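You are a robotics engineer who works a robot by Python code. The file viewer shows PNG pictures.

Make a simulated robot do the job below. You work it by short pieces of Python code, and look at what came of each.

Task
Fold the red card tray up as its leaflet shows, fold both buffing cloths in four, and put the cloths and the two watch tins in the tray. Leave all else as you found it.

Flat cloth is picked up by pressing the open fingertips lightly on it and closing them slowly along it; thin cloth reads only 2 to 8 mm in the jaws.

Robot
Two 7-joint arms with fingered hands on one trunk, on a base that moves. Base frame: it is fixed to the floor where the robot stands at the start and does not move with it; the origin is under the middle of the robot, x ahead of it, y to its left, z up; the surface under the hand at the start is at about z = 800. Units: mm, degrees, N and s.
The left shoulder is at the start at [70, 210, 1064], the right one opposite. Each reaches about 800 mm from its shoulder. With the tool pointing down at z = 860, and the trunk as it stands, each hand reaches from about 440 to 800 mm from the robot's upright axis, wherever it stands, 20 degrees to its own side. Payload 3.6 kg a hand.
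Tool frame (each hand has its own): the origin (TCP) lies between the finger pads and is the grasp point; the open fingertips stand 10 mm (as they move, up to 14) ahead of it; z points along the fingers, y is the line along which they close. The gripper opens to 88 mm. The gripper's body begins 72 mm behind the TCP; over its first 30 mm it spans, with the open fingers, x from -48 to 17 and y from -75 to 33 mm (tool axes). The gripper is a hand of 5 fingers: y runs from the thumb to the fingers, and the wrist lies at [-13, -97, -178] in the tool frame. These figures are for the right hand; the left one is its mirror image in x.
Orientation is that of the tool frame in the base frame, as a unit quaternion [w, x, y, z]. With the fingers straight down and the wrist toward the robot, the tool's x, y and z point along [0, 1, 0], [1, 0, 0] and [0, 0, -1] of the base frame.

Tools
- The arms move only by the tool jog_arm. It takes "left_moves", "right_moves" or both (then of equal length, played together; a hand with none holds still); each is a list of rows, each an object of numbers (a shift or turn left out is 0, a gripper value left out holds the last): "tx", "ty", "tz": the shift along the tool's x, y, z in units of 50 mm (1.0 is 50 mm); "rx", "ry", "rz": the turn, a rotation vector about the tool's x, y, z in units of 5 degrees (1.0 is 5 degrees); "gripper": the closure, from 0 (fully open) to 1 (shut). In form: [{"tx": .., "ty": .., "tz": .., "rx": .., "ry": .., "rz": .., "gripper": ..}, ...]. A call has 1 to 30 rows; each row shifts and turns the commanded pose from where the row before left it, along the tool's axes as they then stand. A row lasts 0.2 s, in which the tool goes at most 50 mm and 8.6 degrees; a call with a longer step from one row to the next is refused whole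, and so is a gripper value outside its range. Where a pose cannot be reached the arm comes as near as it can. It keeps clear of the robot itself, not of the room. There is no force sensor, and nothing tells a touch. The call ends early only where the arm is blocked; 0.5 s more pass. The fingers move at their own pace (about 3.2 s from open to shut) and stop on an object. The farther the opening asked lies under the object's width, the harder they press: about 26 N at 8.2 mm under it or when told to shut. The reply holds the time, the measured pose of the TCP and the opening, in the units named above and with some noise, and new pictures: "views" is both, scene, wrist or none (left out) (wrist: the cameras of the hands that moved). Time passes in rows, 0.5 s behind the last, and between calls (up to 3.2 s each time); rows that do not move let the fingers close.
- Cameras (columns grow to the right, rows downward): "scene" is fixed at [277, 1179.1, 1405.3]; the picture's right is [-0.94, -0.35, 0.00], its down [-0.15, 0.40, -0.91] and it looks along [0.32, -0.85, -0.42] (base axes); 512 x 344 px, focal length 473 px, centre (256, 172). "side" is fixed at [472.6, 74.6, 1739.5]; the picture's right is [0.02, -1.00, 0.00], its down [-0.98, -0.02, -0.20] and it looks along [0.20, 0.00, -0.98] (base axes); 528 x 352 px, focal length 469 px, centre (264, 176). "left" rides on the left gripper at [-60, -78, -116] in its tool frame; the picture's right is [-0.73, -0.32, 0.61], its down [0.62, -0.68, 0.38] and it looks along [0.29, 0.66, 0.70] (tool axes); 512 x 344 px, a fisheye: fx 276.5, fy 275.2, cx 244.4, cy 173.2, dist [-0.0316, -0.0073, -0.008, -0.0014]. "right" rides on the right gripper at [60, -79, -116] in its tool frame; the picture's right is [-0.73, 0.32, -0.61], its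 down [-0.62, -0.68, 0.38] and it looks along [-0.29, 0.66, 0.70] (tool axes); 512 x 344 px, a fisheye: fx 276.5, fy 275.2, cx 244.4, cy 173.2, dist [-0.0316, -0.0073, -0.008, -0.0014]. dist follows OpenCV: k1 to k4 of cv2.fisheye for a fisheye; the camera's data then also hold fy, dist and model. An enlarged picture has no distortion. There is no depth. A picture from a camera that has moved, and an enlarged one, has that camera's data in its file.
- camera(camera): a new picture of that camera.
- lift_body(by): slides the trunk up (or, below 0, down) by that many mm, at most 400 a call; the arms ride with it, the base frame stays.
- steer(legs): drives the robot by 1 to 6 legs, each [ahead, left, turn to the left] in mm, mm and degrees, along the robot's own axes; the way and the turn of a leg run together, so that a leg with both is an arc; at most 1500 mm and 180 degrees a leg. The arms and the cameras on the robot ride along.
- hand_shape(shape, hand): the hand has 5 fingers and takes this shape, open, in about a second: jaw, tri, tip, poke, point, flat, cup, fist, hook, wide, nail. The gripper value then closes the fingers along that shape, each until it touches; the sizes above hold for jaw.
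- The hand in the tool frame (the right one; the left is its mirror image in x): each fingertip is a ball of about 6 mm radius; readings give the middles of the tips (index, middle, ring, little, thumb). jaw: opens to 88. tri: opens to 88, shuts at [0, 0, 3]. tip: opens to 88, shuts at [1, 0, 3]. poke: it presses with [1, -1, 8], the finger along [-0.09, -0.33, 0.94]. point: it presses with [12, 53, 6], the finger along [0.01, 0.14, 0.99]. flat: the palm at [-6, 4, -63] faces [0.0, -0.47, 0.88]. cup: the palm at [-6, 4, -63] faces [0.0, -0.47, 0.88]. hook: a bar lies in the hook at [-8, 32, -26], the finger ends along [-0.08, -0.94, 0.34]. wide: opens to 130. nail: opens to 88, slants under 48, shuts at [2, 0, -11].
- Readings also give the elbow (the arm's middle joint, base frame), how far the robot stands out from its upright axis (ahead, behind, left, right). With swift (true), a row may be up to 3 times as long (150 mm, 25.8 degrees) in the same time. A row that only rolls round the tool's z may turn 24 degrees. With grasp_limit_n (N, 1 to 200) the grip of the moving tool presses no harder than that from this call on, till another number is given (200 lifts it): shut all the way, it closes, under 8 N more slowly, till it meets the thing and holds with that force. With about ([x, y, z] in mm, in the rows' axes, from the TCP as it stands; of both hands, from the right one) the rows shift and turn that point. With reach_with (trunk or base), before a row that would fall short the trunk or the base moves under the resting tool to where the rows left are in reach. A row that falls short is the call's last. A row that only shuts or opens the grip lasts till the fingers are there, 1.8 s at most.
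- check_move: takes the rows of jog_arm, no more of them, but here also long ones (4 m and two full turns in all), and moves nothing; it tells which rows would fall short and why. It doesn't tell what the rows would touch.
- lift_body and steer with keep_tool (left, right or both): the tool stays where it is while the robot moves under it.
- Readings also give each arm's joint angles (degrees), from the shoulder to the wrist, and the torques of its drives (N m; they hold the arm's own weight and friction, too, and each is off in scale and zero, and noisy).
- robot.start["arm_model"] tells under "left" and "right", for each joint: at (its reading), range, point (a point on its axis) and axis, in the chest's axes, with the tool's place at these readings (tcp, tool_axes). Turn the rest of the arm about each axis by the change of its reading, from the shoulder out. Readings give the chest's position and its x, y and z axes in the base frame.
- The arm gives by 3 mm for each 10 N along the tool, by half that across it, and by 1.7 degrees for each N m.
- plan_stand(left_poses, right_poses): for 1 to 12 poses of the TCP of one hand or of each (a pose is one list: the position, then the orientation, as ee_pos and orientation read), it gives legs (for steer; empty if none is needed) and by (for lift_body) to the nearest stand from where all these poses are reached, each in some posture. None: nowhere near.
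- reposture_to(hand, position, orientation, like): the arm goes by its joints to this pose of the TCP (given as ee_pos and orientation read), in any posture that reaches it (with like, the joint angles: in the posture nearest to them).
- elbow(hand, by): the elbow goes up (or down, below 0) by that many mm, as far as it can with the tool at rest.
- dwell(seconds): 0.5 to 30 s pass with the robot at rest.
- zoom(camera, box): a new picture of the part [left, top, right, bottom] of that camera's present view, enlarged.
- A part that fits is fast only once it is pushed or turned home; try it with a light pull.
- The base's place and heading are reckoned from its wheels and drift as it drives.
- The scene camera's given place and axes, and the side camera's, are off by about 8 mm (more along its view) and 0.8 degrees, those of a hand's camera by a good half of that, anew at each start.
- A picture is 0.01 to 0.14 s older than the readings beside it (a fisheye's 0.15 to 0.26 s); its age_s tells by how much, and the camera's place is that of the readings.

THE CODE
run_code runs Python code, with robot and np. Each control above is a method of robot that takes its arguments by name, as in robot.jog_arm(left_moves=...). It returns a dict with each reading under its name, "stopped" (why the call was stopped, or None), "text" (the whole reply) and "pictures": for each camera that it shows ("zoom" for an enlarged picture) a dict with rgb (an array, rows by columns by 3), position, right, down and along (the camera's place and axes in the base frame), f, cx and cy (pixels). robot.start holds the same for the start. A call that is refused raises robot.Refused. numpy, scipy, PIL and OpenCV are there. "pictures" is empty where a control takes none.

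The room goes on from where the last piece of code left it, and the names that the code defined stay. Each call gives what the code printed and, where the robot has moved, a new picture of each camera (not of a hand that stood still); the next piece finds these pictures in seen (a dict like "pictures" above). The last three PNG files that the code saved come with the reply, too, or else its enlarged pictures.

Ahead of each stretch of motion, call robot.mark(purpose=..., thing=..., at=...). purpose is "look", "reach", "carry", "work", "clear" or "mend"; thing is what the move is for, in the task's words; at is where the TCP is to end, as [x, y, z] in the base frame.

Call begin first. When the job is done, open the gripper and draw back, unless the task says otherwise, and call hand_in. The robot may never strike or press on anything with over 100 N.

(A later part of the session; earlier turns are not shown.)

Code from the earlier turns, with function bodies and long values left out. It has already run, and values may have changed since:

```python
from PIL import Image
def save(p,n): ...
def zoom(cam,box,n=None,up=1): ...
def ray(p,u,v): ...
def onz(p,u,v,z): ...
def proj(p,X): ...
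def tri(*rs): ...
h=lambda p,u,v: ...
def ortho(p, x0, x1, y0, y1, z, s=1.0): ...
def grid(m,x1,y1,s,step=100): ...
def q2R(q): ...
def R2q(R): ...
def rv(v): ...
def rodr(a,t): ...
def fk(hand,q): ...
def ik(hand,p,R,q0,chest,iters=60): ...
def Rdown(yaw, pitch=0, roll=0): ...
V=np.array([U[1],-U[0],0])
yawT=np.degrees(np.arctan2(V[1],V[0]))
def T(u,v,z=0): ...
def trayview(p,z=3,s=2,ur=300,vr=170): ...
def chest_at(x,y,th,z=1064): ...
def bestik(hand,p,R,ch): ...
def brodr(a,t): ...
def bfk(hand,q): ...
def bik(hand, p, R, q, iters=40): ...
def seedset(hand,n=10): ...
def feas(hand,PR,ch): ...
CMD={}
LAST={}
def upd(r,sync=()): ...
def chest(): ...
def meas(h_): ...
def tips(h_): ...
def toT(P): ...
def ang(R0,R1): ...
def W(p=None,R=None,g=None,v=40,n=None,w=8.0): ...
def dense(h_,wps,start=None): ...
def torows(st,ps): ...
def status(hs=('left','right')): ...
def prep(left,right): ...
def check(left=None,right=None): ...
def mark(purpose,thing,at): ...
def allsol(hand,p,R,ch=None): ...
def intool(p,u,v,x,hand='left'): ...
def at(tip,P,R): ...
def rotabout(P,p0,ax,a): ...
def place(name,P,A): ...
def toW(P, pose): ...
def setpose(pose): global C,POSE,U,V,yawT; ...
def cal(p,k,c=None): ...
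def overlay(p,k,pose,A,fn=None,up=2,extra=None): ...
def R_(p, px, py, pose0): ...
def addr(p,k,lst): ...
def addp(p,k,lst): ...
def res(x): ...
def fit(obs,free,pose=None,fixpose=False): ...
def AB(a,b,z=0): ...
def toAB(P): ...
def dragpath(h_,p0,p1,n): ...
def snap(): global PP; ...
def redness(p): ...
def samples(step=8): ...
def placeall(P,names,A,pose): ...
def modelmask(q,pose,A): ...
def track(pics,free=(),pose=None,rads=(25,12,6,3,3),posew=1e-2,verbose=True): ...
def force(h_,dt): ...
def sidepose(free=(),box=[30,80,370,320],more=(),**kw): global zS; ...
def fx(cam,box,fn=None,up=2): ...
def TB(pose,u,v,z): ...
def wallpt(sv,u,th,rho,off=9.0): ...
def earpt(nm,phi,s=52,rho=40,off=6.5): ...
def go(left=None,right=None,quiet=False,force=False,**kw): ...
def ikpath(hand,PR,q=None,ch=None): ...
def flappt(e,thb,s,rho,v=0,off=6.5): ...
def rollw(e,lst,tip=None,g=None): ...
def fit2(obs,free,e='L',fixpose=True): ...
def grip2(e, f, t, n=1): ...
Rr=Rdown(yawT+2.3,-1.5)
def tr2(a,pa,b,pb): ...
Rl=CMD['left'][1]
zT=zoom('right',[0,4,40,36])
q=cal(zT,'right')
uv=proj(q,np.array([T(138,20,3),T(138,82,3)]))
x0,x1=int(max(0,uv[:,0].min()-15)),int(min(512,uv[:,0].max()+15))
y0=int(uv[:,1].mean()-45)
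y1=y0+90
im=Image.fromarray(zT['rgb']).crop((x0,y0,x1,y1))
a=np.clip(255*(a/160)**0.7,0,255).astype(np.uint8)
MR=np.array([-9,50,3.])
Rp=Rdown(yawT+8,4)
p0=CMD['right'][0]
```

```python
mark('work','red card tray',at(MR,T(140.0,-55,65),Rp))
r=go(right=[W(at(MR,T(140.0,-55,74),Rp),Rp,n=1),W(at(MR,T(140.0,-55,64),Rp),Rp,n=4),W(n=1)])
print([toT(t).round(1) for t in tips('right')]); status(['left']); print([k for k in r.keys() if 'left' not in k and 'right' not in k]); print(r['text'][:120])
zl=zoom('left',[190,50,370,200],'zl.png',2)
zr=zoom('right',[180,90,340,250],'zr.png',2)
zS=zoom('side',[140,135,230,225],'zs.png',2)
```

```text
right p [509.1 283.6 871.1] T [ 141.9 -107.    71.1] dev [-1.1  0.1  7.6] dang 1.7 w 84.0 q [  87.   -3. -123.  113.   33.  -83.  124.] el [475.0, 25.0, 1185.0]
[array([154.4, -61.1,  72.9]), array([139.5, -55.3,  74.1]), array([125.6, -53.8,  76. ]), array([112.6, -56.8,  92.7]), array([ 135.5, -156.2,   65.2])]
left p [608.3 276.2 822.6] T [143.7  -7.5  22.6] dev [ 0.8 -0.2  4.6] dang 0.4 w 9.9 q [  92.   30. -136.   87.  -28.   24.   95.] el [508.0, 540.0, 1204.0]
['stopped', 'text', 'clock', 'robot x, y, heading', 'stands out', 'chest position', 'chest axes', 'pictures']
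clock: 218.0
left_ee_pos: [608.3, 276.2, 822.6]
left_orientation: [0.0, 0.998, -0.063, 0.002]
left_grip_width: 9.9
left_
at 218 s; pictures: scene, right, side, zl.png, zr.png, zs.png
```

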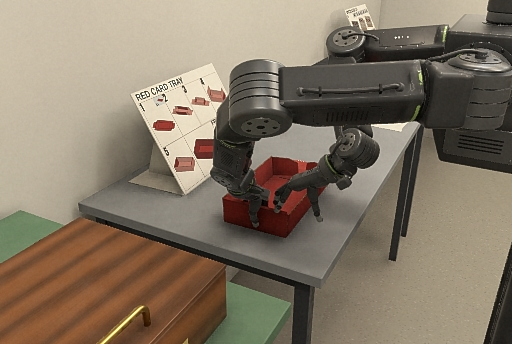

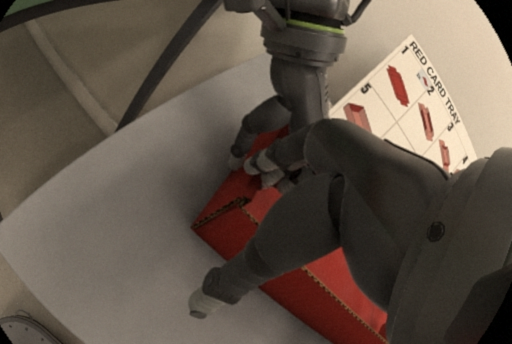

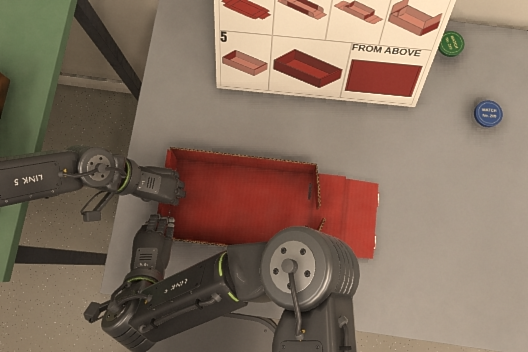

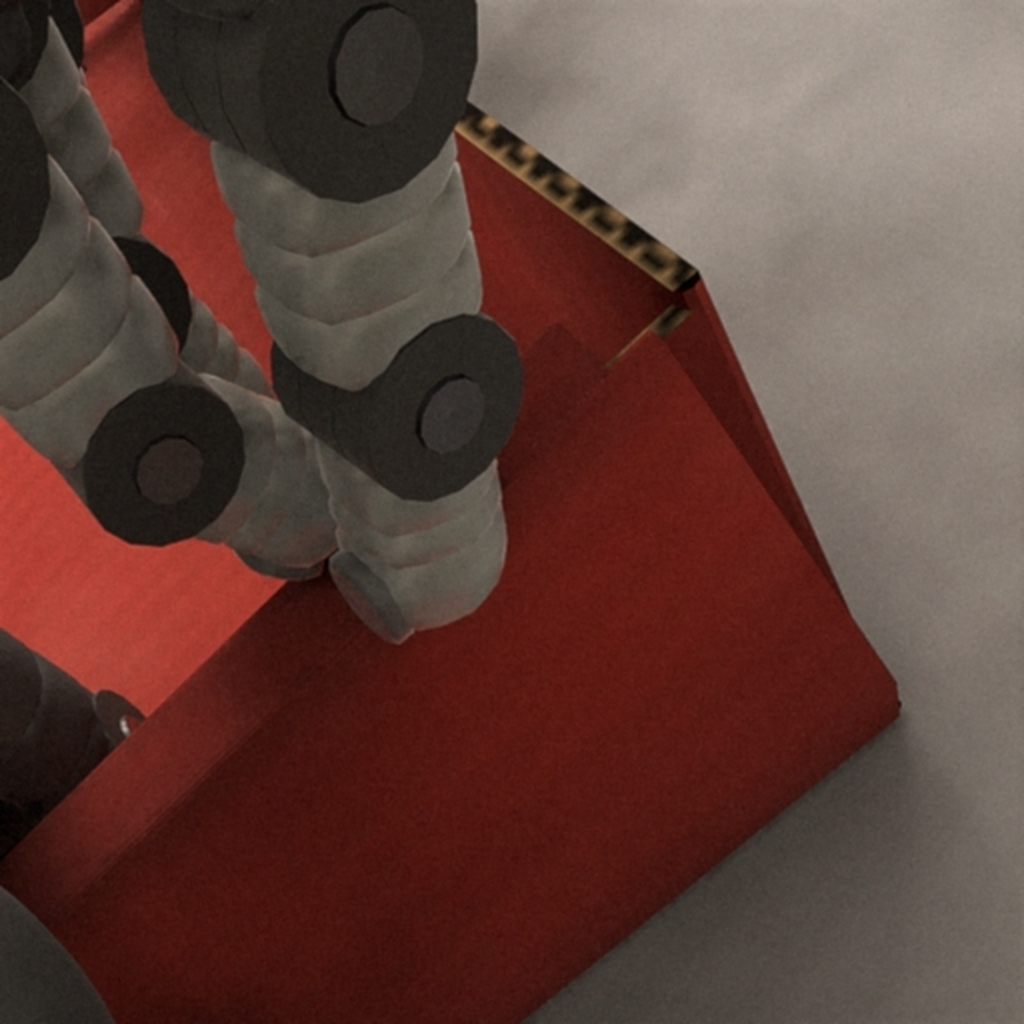

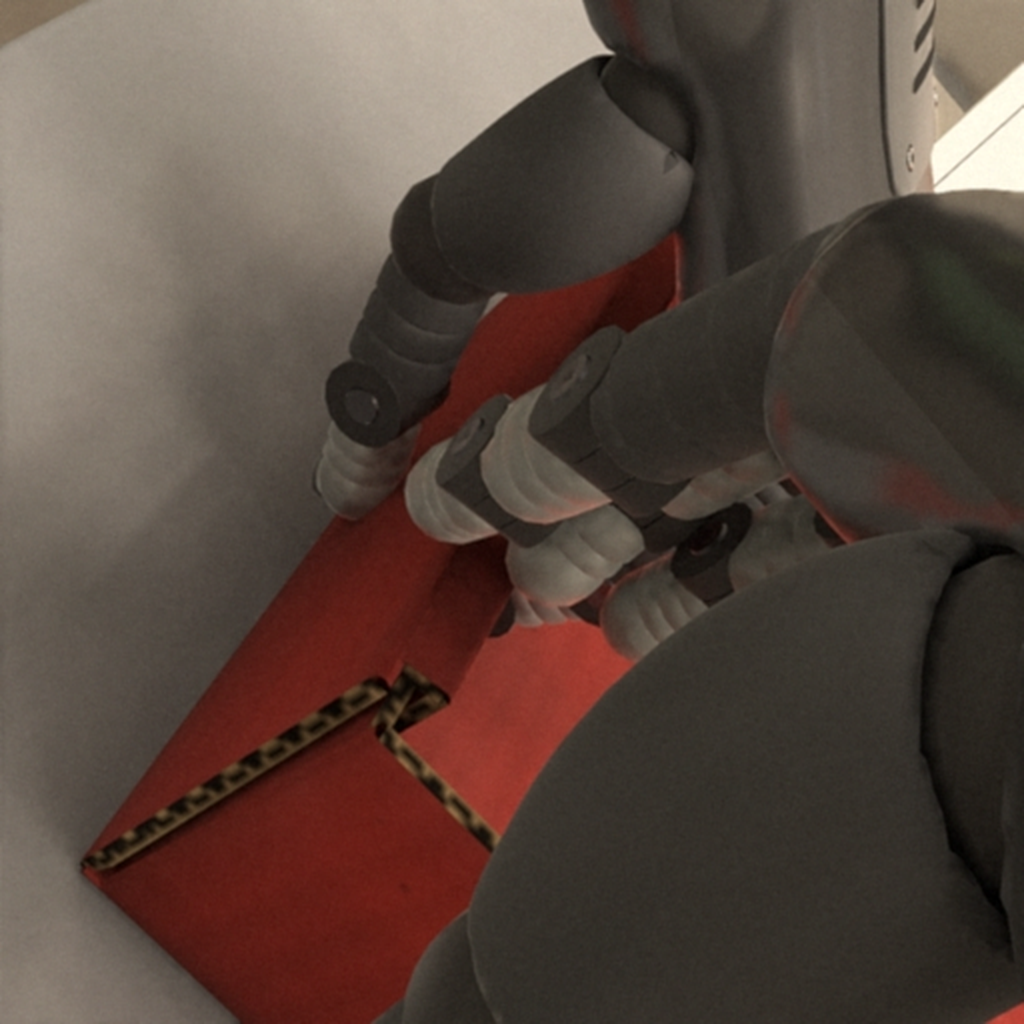

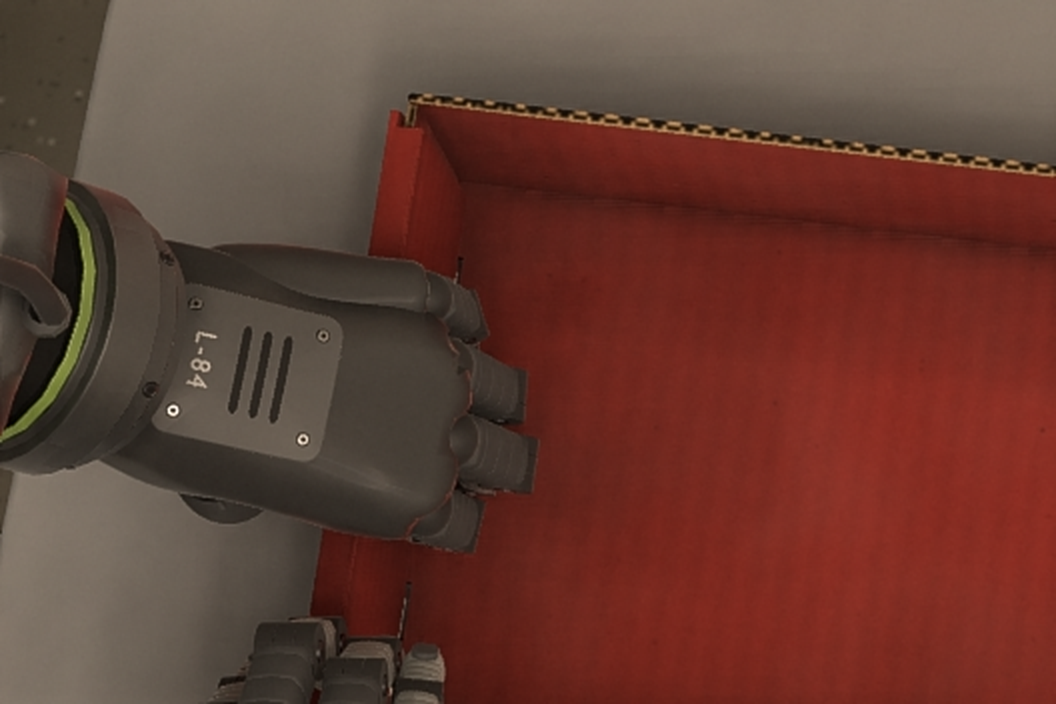

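```python
zr=zoom('right',[218,178,268,228],'zr.png',2)
zS=zoom('side',[150,140,210,180],'zs.png',2)
zS2=zoom('side',[145,195,205,235],'zs2.png',2)
```

```text
at 218 s; pictures: zr.png, zs.png, zs2.png
```

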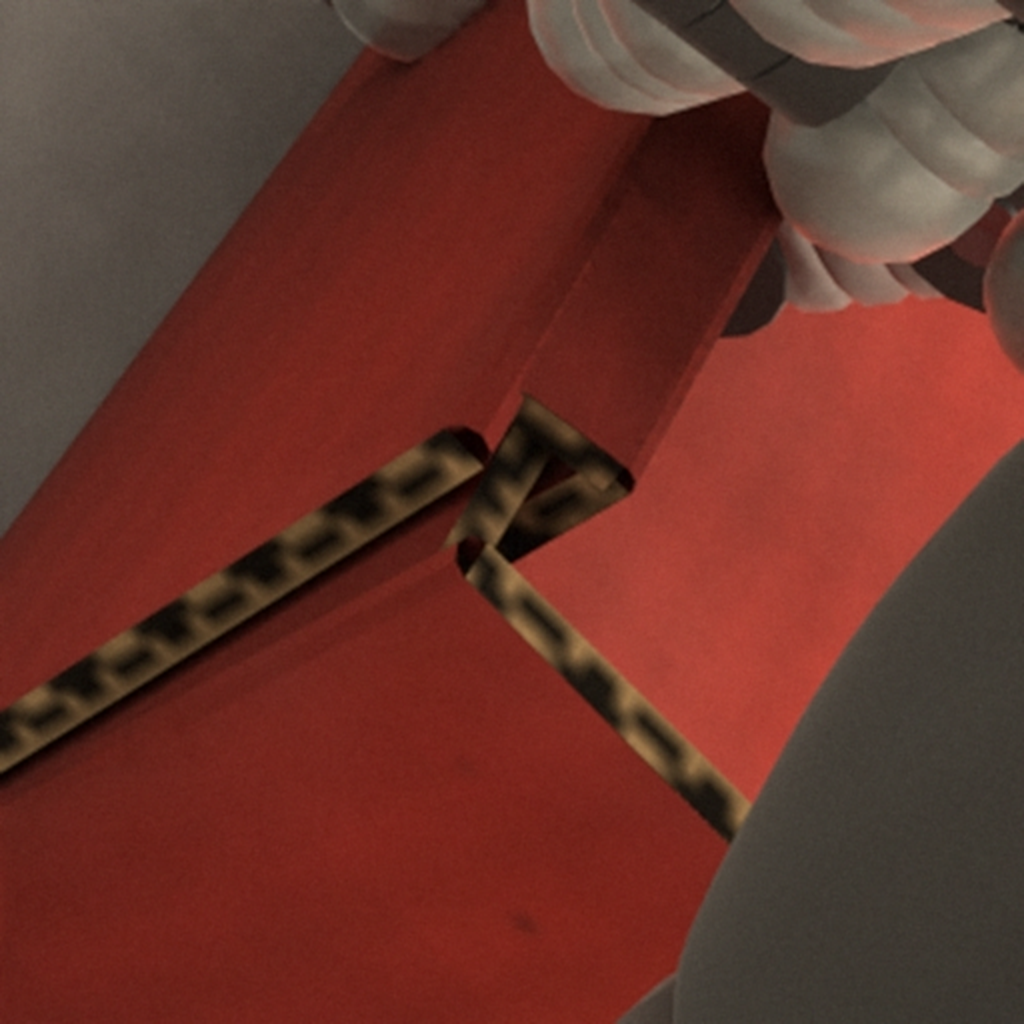

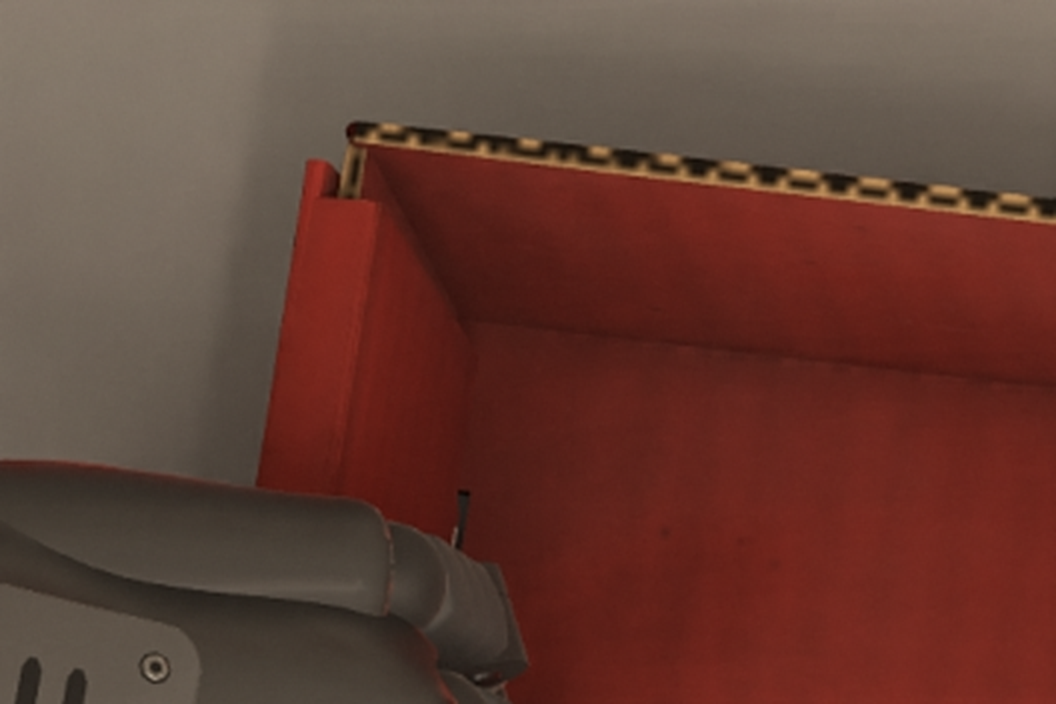

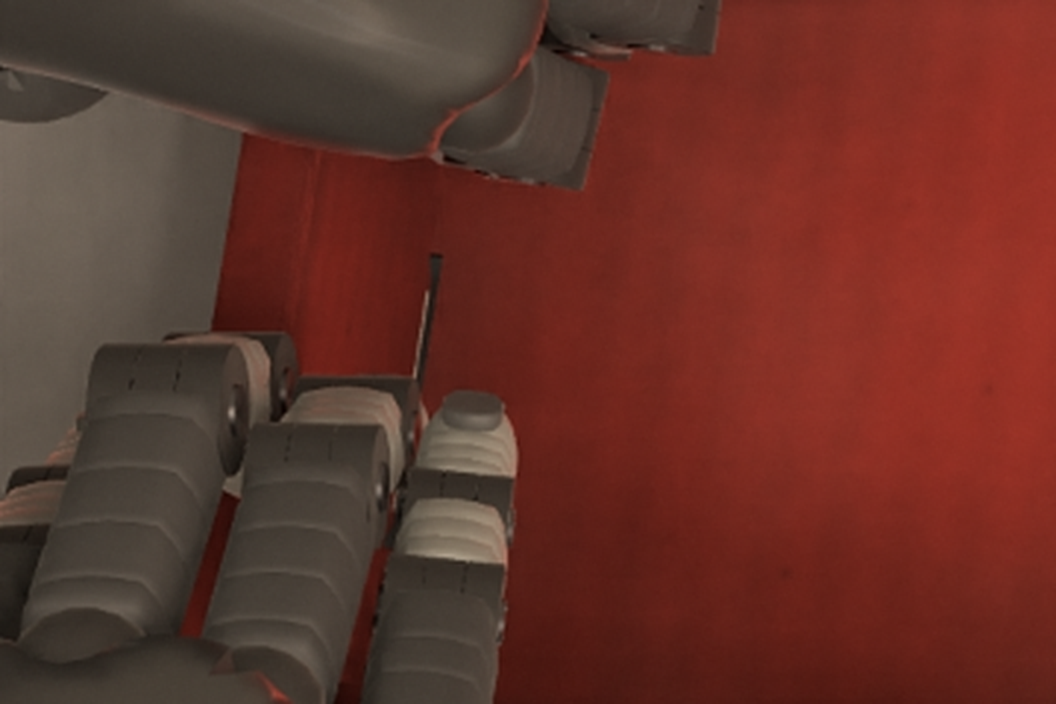

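```python
pl=CMD['left'][0].copy(); print(toT(pl))
mark('mend','red card tray',T(142,-7.5,23))
go(right=[W(at(MR,T(140.0,-55,73),Rp),Rp,n=2),W(n=3)],left=[W(T(143.5,-7.5,23),Rl,g=0.95,n=2),W(T(142,-7.5,23),Rl,g=0.83,n=1),W(n=2)])
print([toT(t).round(1) for t in tips('right')]);print([toT(t).round(1) for t in tips('left')])
zS=zoom('side',[150,140,210,180],'zs.png',2)
zS2=zoom('side',[145,195,205,235],'zs2.png',2)
zr=zoom('right',[218,178,268,228],'zr.png',2)
```

```text
[143.8  -8.3  18. ]
left p [608.7 272.8 823.8] T [140.4  -6.8  23.8] dev [ 0.5 -1.7  0.8] dang 0.2 w 14.3 q [  92.   29. -136.   88.  -28.   24.   96.] el [509.0, 539.0, 1207.0]
right p [509.7 283.1 873.1] T [ 141.5 -106.3   73.1] dev [-0.5 -0.4  0.6] dang 0.3 w 84.6 q [  88.   -2. -122.  114.   36.  -82.  124.] el [476.0, 24.0, 1191.0]
[array([153.3, -59.4,  73.5]), array([139.6, -56. ,  73.6]), array([125.2, -53. ,  76.5]), array([112.3, -55.5,  93.3]), array([ 135. , -155.7,   68.6])]
[array([130.1, -12.7,  21.6]), array([128.7,   2. ,  22. ]), array([127.5,  15.7,  24.1]), array([127.9,  29.5,  34.1]), array([151.3,  -7. ,  21.7])]
at 221 s; pictures: scene, left, side, zs.png, zs2.png, zr.png
```

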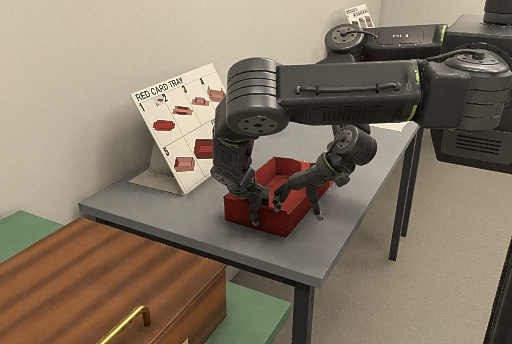

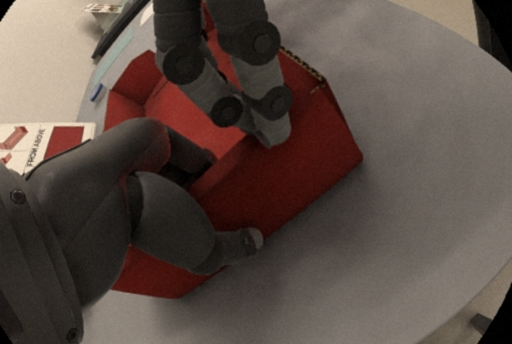

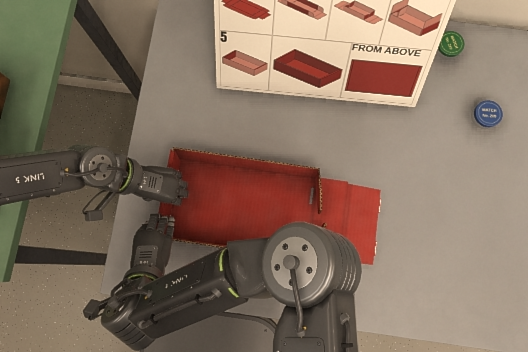

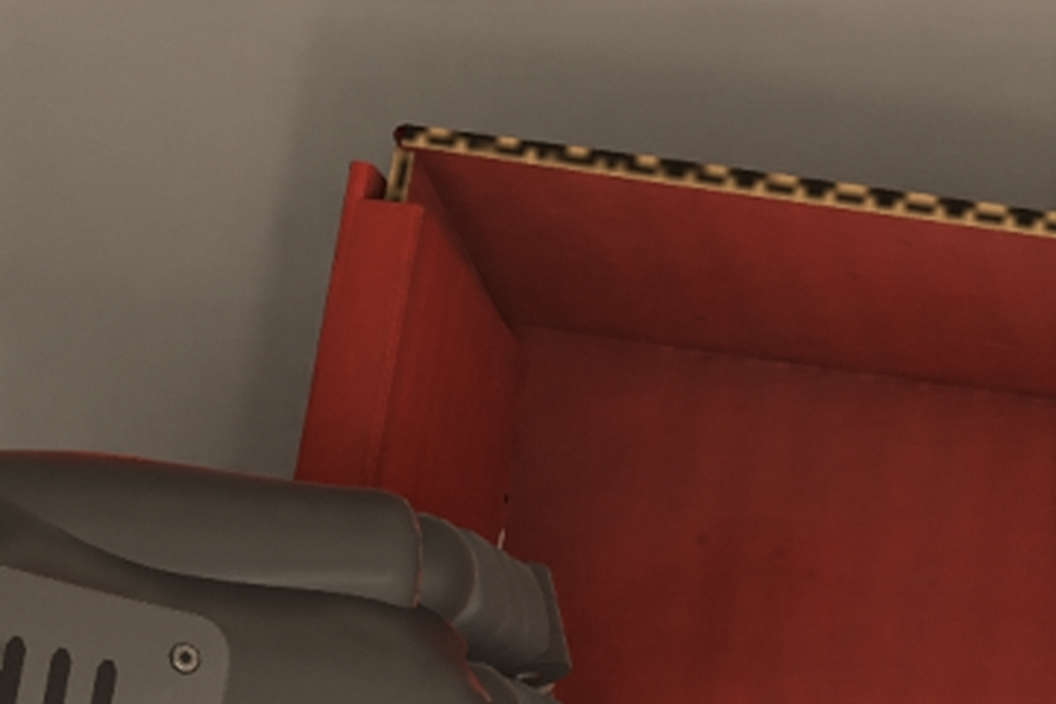

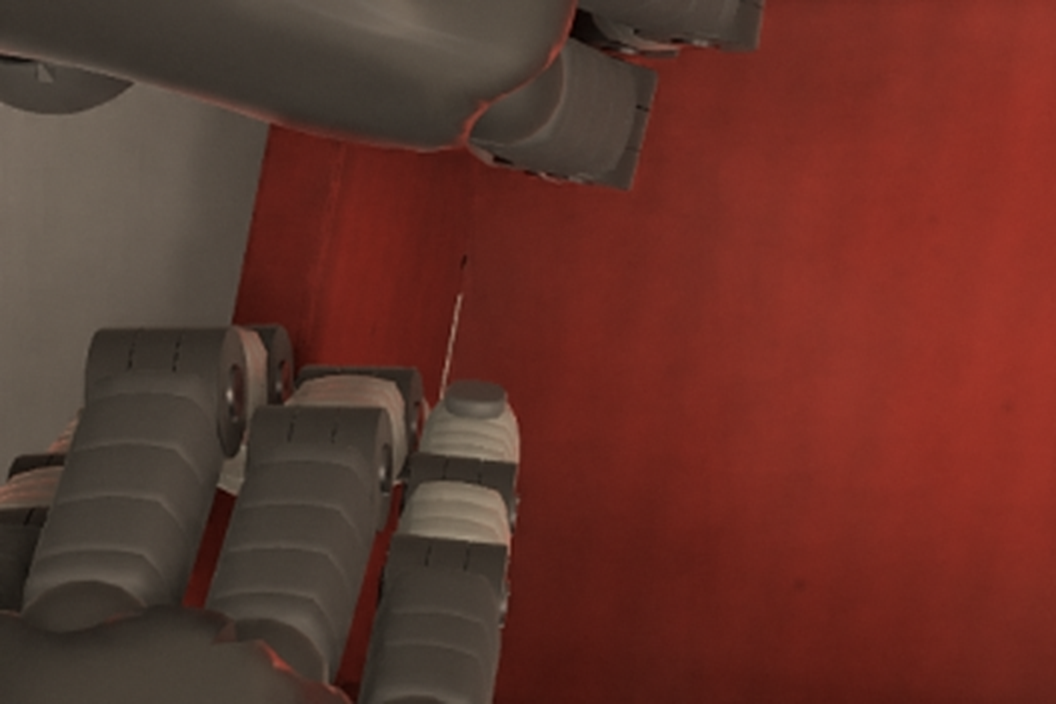

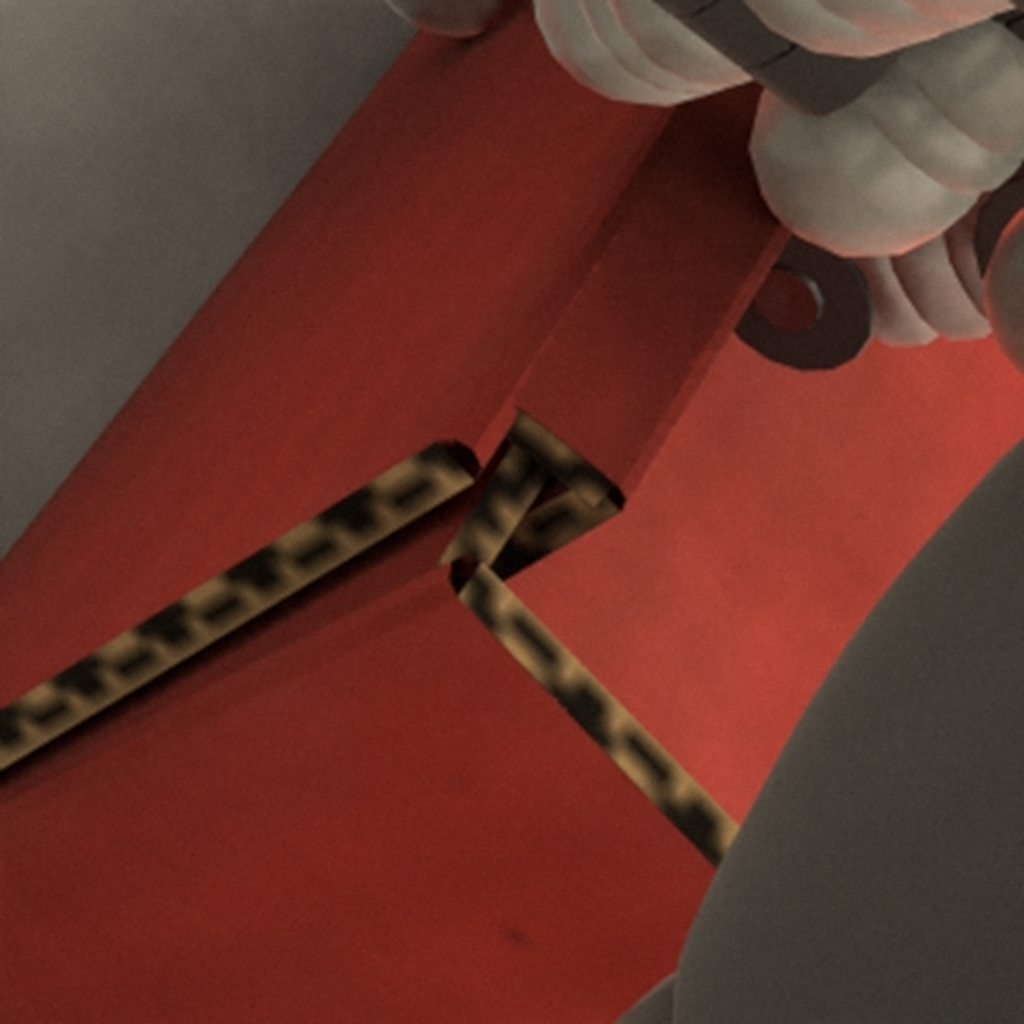

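```python
mark('work','red card tray',at(MR,T(138.8,-55,65),Rp))
r=go(right=[W(at(MR,T(138.8,-55,72),Rp),Rp,n=1),W(at(MR,T(138.8,-55,63),Rp),Rp,n=3),W(n=1)])
print([toT(t).round(1) for t in tips('right')]); status(['left']); print([k for k in r.keys() if 'left' not in k and 'right' not in k]); print(r['text'][:120])
zS=zoom('side',[150,140,210,180],'zs.png',2)
zS2=zoom('side',[145,195,205,235],'zs2.png',2)
zr=zoom('right',[218,178,268,228],'zr.png',2)
```

```text
right p [508.9 282.2 870.1] T [ 140.5 -107.1   70.1] dev [-1.2 -0.1  7.6] dang 2.0 w 84.3 q [  87.   -3. -124.  114.   33.  -83.  125.] el [476.0, 26.0, 1187.0]
[array([152.4, -60.1,  72.1]), array([139.3, -55.5,  73.5]), array([124.3, -53.9,  75.3]), array([111.4, -56.9,  91.9]), array([ 134. , -156.3,   64. ])]
left p [607.5 272.4 824.2] T [139.9  -8.   24.2] dev [-0.7 -2.1  1.2] dang 0.3 w 14.9 q [  92.   29. -136.   88.  -28.   24.   96.] el [509.0, 538.0, 1205.0]
['stopped', 'text', 'clock', 'robot x, y, heading', 'stands out', 'chest position', 'chest axes', 'pictures']
clock: 222.6
left_ee_pos: [607.5, 272.4, 824.2]
left_orientation: [0.001, 0.998, -0.063, 0.0]
left_grip_width: 14.9
left
at 223 s; pictures: scene, right, side, zs.png, zs2.png, zr.png
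```

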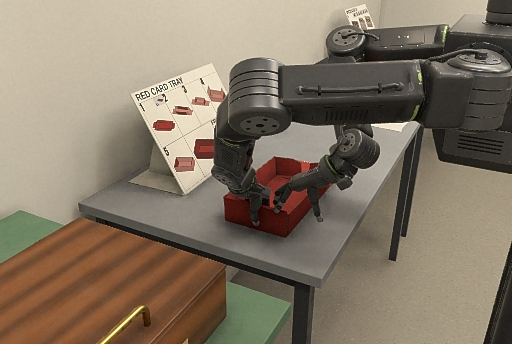

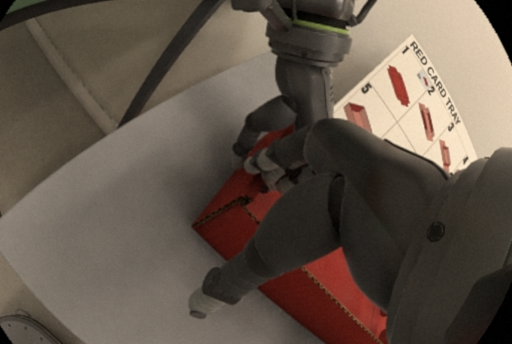

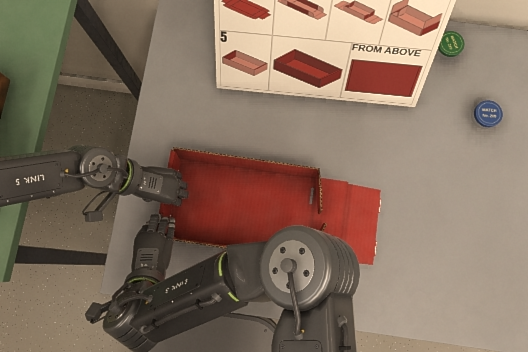

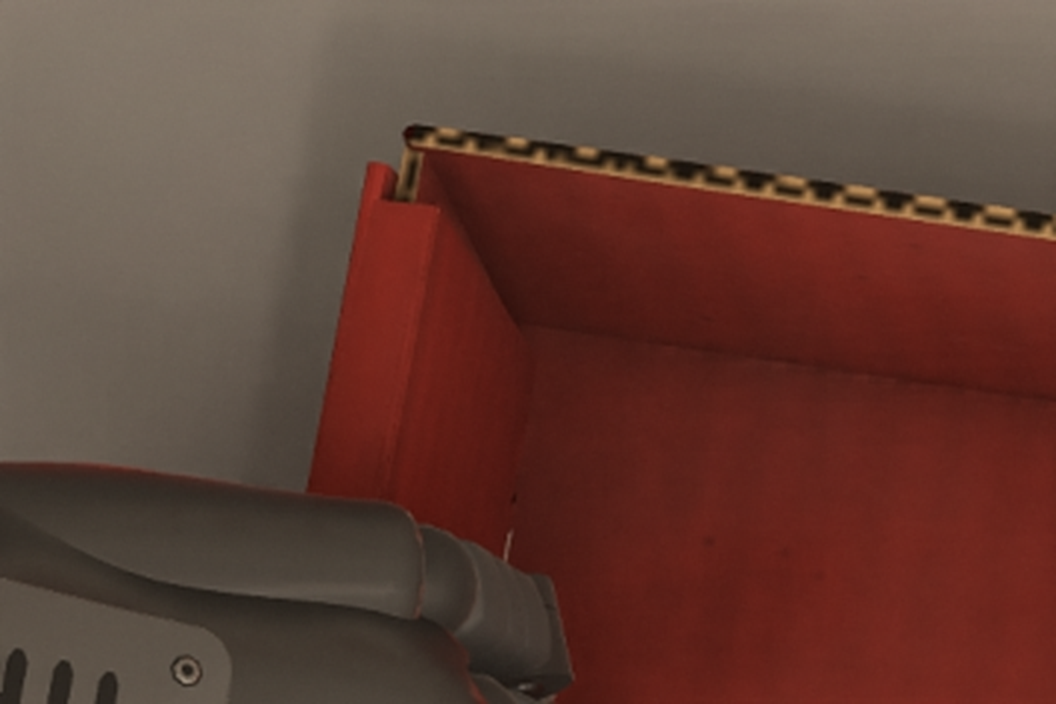

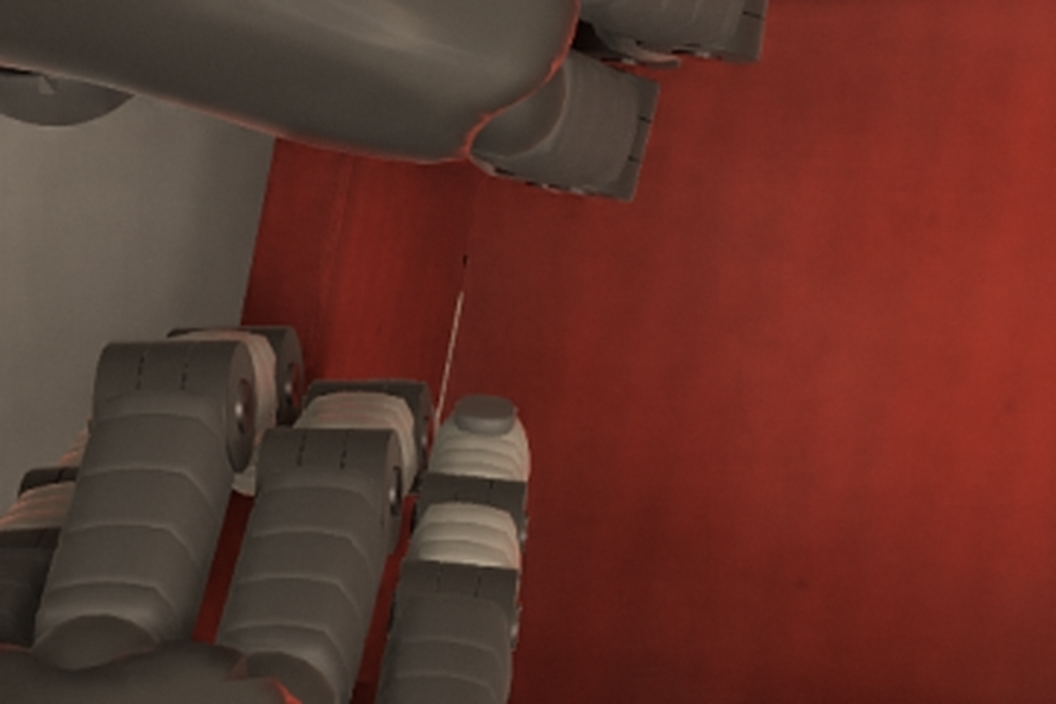

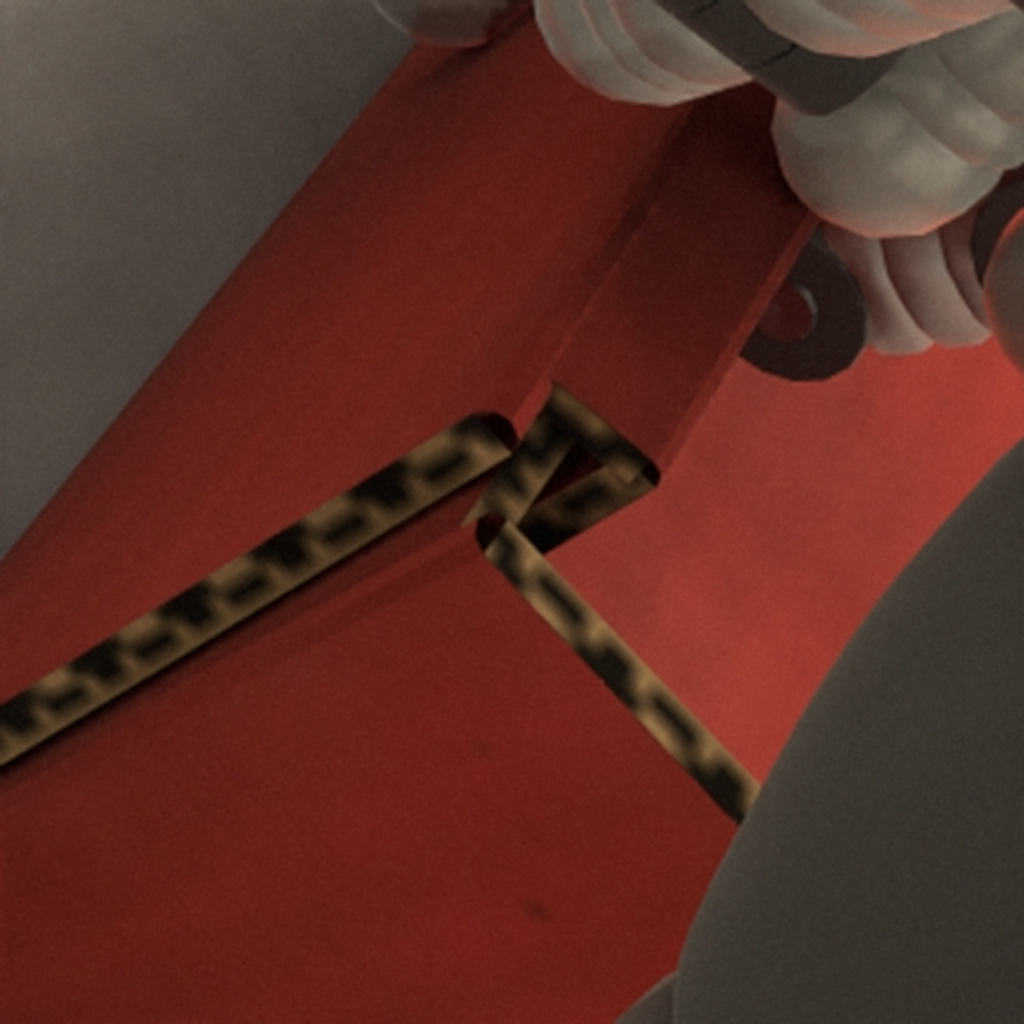

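```python
mark('work','red card tray',T(141.5,-7.5,22))
r=go(left=[W(T(142,-7.5,22),Rl,g=0.92,n=3),W(n=2)],grasp_limit_n=12)
print([toT(t).round(1) for t in tips('right')]); status(['right']); print([k for k in r.keys() if 'left' not in k and 'right' not in k]); print(r['text'][:120])
zS=zoom('side',[150,140,210,180],'zs.png',2)
zS2=zoom('side',[145,195,205,235],'zs2.png',2)
zr=zoom('right',[218,178,268,228],'zr.png',2)
```

```text
left p [607.6 272.8 823.6] T [140.3  -7.9  23.6] dev [-0.6 -1.7  1.6] dang 0.4 w 12.7 q [  92.   29. -136.   88.  -28.   24.   96.] el [509.0, 538.0, 1205.0]
[array([152.5, -59.6,  73.2]), array([138.7, -55. ,  73.3]), array([124.4, -53.4,  76.4]), array([111.4, -56.5,  93. ]), array([ 134.2, -155.7,   64.5])]
right p [509.4 282.3 870.9] T [ 140.7 -106.6   70.9] dev [-0.7 -0.   8.4] dang 2.3 w 84.9 q [  87.   -3. -124.  114.   33.  -83.  125.] el [476.0, 26.0, 1187.0]
['stopped', 'text', 'clock', 'robot x, y, heading', 'stands out', 'chest position', 'chest axes', 'pictures']
clock: 224.4
left_ee_pos: [607.6, 272.8, 823.6]
left_orientation: [0.001, 0.998, -0.064, 0.001]
left_grip_width: 12.7
le
at 224 s; pictures: scene, side, zs.png, zs2.png, zr.png
```

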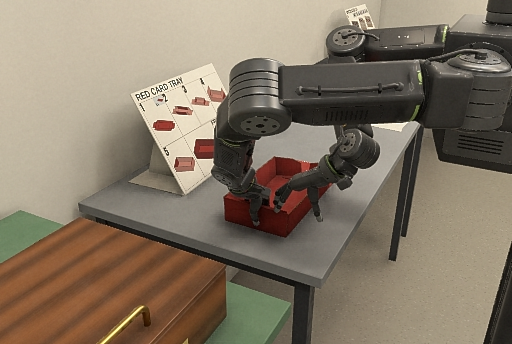

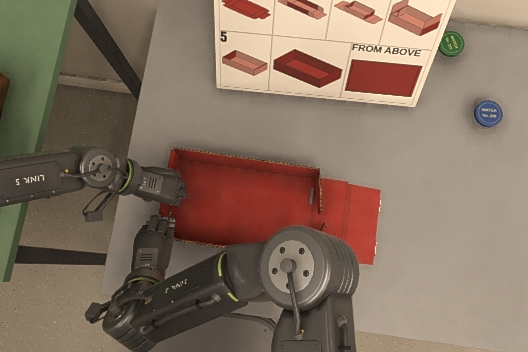

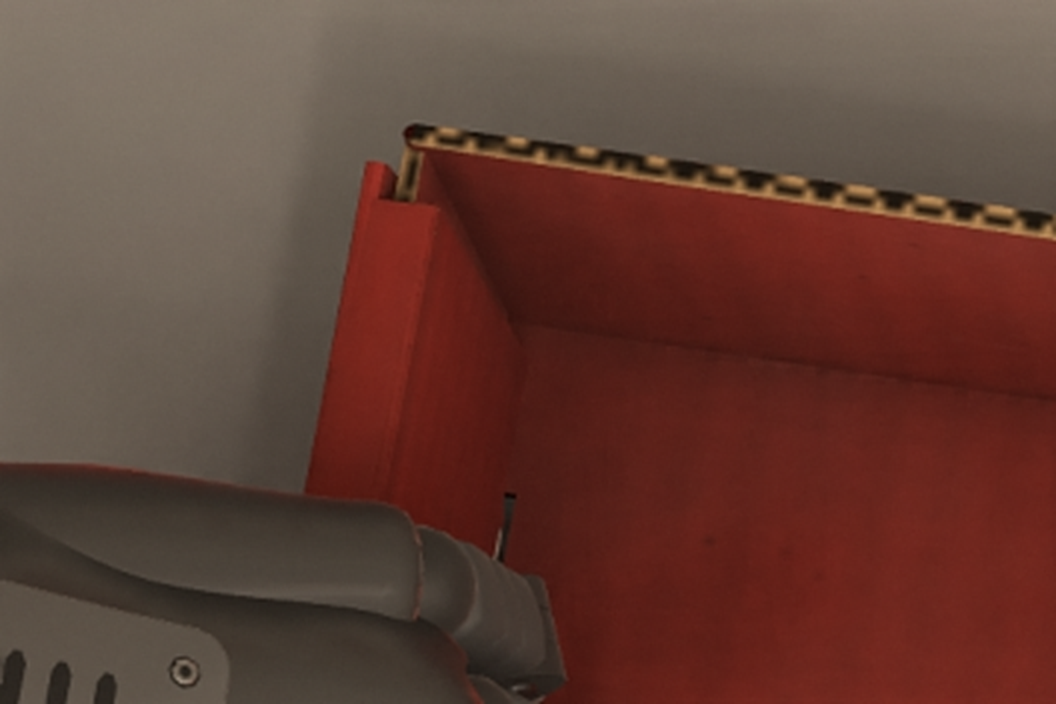

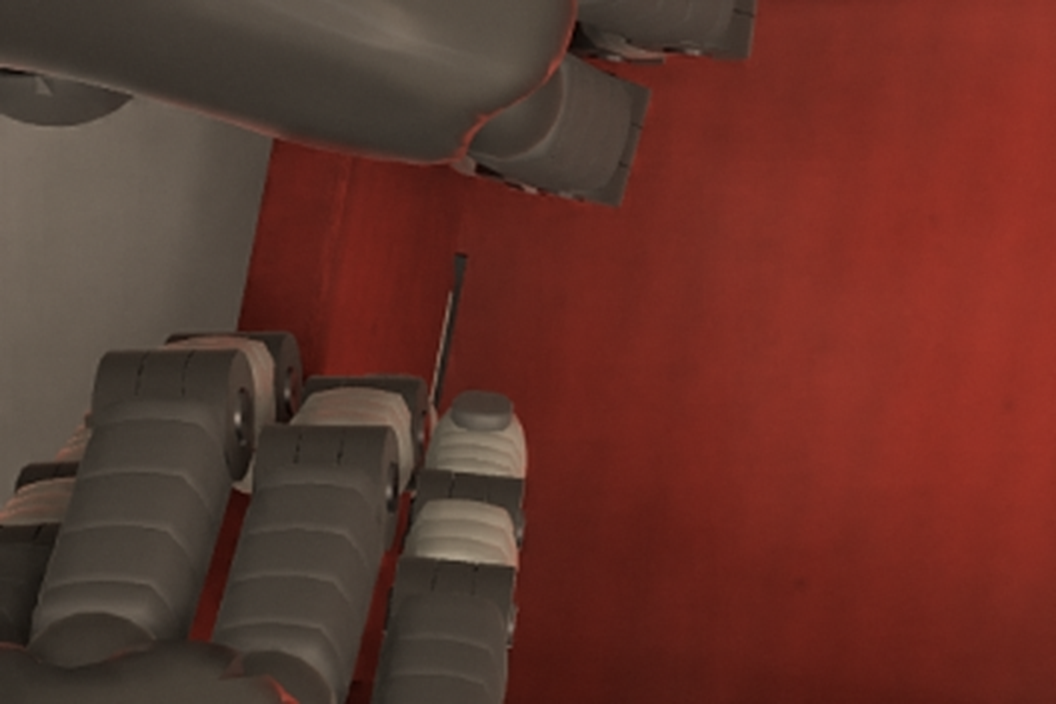

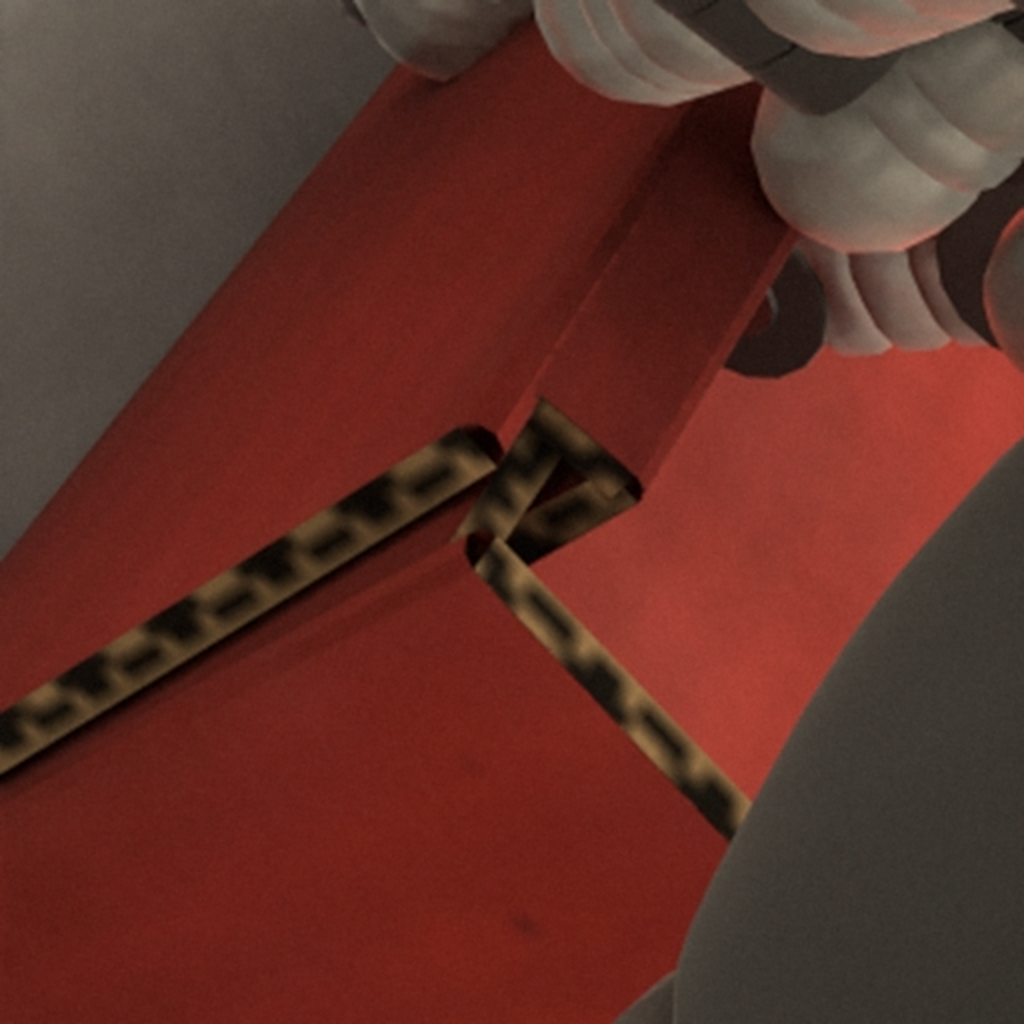

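```python
zF=fx('side',[130,130,400,290],'zf.png',2)
q=cal(zr,'right'); print('cam',toT(q['position']))
for v_ in(-77.3,-78.3,-79.3):
  print([ (nm,toT(o+d*((T(0,v_,0)-o)@V)/(d@V))[[0,2]].round(1).tolist()) for nm,px in [('spine top a',(540,398)),('spine top b',(632,470)),('inner top',(641,495)),('inner low',(520,568))] for o,d in [ray(q,px[0]/2,px[1]/2)]])
print([ (nm,toT(o+d*((T(0,-82,0)-o)@V)/(d@V))[[0,2]].round(1).tolist()) for nm,px in [('outer top out',(452,430)),('outer top',(478,425)),('outer top in',(498,465)),('outer low out',(0,712)),('outer low in',(0,775))] for o,d in [ray(q,px[0]/2,px[1]/2)]])
```

```text
cam [ 187.5 -205.2  181.8]
[('spine top a', [144.7, 65.8]), ('spine top b', [139.3, 66.8]), ('inner top', [138.0, 66.1]), ('inner low', [137.9, 57.2])]
[('spine top a', [145.0, 66.7]), ('spine top b', [139.7, 67.7]), ('inner top', [138.4, 67.0]), ('inner low', [138.3, 58.1])]
[('spine top a', [145.4, 67.6]), ('spine top b', [140.1, 68.6]), ('inner top', [138.8, 67.9]), ('inner low', [138.7, 59.1])]
[('outer top out', [147.2, 64.8]), ('outer top', [146.8, 66.2]), ('outer top in', [144.6, 65.3]), ('outer low out', [147.4, 28.0]), ('outer low in', [144.5, 24.3])]
at 224 s; pictures: zf.png
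```

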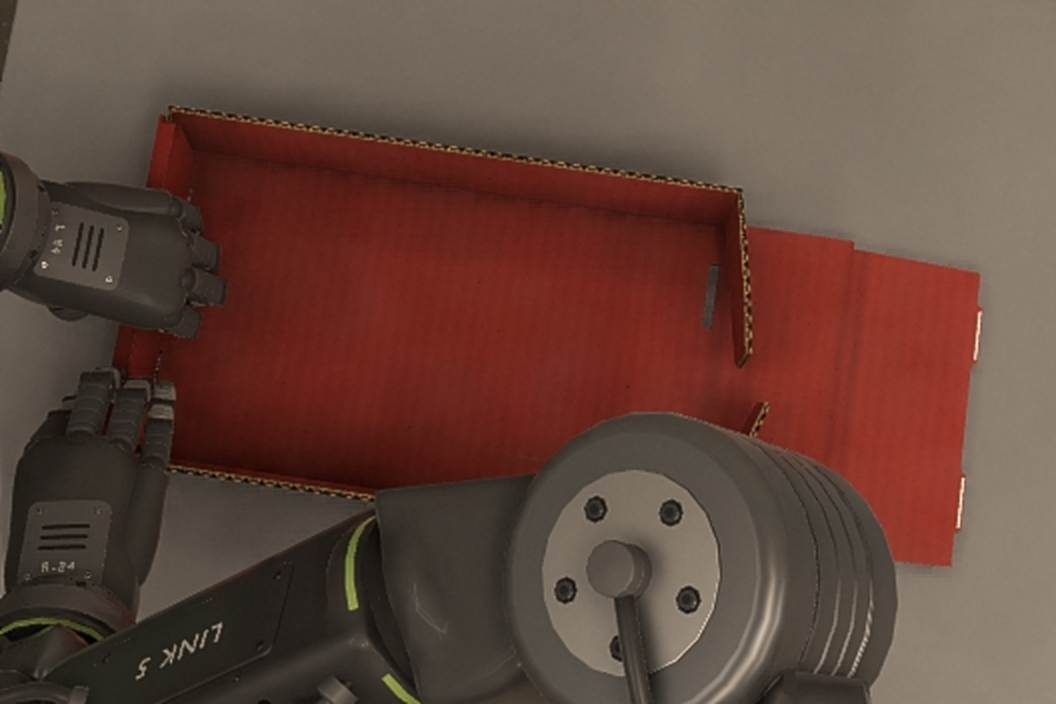

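```python
print(list(LAST.keys())); print(r['text'])
```

```text
['stopped', 'text', 'clock', 'left_ee_pos', 'left_orientation', 'left_grip_width', 'left_shape', 'left_fingertips', 'left_joint angles', 'left_joint torques', 'left_elbow', 'right_ee_pos', 'right_orientation', 'right_grip_width', 'right_shape', 'right_fingertips', 'right_joint angles', 'right_joint torques', 'right_elbow', 'trunk travel left (down, up)', 'robot x, y, heading', 'stands out', 'chest position', 'chest axes', 'arm_model', "left joints allow a turn about the tool's z of", "right joints allow a turn about the tool's z of", 'right hand out of reach, approached as far as the arm can']
clock: 224.4
left_ee_pos: [607.6, 272.8, 823.6]
left_orientation: [0.001, 0.998, -0.064, 0.001]
left_grip_width: 12.7
left_shape: jaw
left_fingertips: [[-5.4, 8.8, 2.4], [9.7, 9.4, 2.0], [23.4, 9.3, -0.7], [35.8, 8.7, -10.5], [0.6, -8.8, 0.9]]
left_joint angles: [91.8, 29.2, -135.8, 87.5, -27.7, 24.1, 95.6]
left_joint torques: [13.75, -0.01, 4.54, -0.72, 0.28, 0.12, 0.19]
left_elbow: [509.0, 538.0, 1205.0]
right_ee_pos: [509.4, 282.3, 870.9]
right_orientation: [0.04, 0.687, 0.724, 0.037]
right_grip_width: 84.9
right_shape: jaw
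right_fingertips: [[4.9, 48.1, 2.9], [-9.4, 50.7, 3.2], [-23.8, 50.5, 0.2], [-36.3, 47.4, -16.8], [0.7, -50.0, 1.0]]
right_joint angles: [87.3, -3.0, -123.6, 113.5, 33.0, -82.9, 125.0]
right_joint torques: [6.41, 1.59, -0.43, -1.63, 1.78, 1.66, 0.29]
right_elbow: [476.0, 26.0, 1187.0]
left joints allow a turn about the tool's z of: [90.0, -20.0]
trunk travel left (down, up): [-753.0, 187.0]
robot x, y, heading: [123.7, 240.1, -6.6]
stands out: [540.0, 270.0, 420.0, 270.0]
chest position: [124.2, 239.0, 1216.9]
chest axes: [[0.9933, -0.1156, -0.0001], [0.1156, 0.9933, -0.0004], [0.0001, 0.0004, 1.0]]
at 224 s; pictures: none, as the robot has not moved
```

```python
mark('work','red card tray',at(MR,T(138.8,-55,70),Rp))
r=go(right=[W(at(MR,T(139.0,-56,54),Rp),Rp,n=4),W(n=1)])
print([toT(t).round(1) for t in tips('right')]); status(['left']); print([k for k in r.keys() if 'left' not in k and 'right' not in k]); print(r['text'][:120]); print(r['right_joint torques'])
zS2=zoom('side',[145,195,205,235],'zs2.png',2)
zr=zoom('right',[218,178,268,228],'zr.png',2)
```

```text
right p [506.5 285.  866.5] T [ 143.1 -109.7   66.5] dev [-2.6  2.4 13. ] dang 3.2 w 84.9 q [  86.   -3. -124.  113.   31.  -84.  126.] el [475.0, 27.0, 1178.0]
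[array([155. , -62.9,  69.6]), array([141.1, -54.8,  71.7]), array([126.9, -56.6,  72.5]), array([113.7, -59.9,  88.9]), array([ 136.5, -158.8,   59.3])]
left p [607.2 273.  823.6] T [140.4  -8.3  23.6] dev [-1.  -1.5  1.6] dang 0.3 w 10.2 q [  92.   29. -136.   87.  -28.   24.   96.] el [509.0, 538.0, 1204.0]
['stopped', 'text', 'clock', 'robot x, y, heading', 'stands out', 'chest position', 'chest axes', 'pictures']
clock: 226.0
left_ee_pos: [607.2, 273.0, 823.6]
left_orientation: [0.0, 0.998, -0.063, 0.0]
left_grip_width: 10.2
left_s
[1.27, 1.19, -3.24, -1.79, 3.09, -13.36, 0.31]
at 226 s; pictures: scene, right, side, zs2.png, zr.png
```

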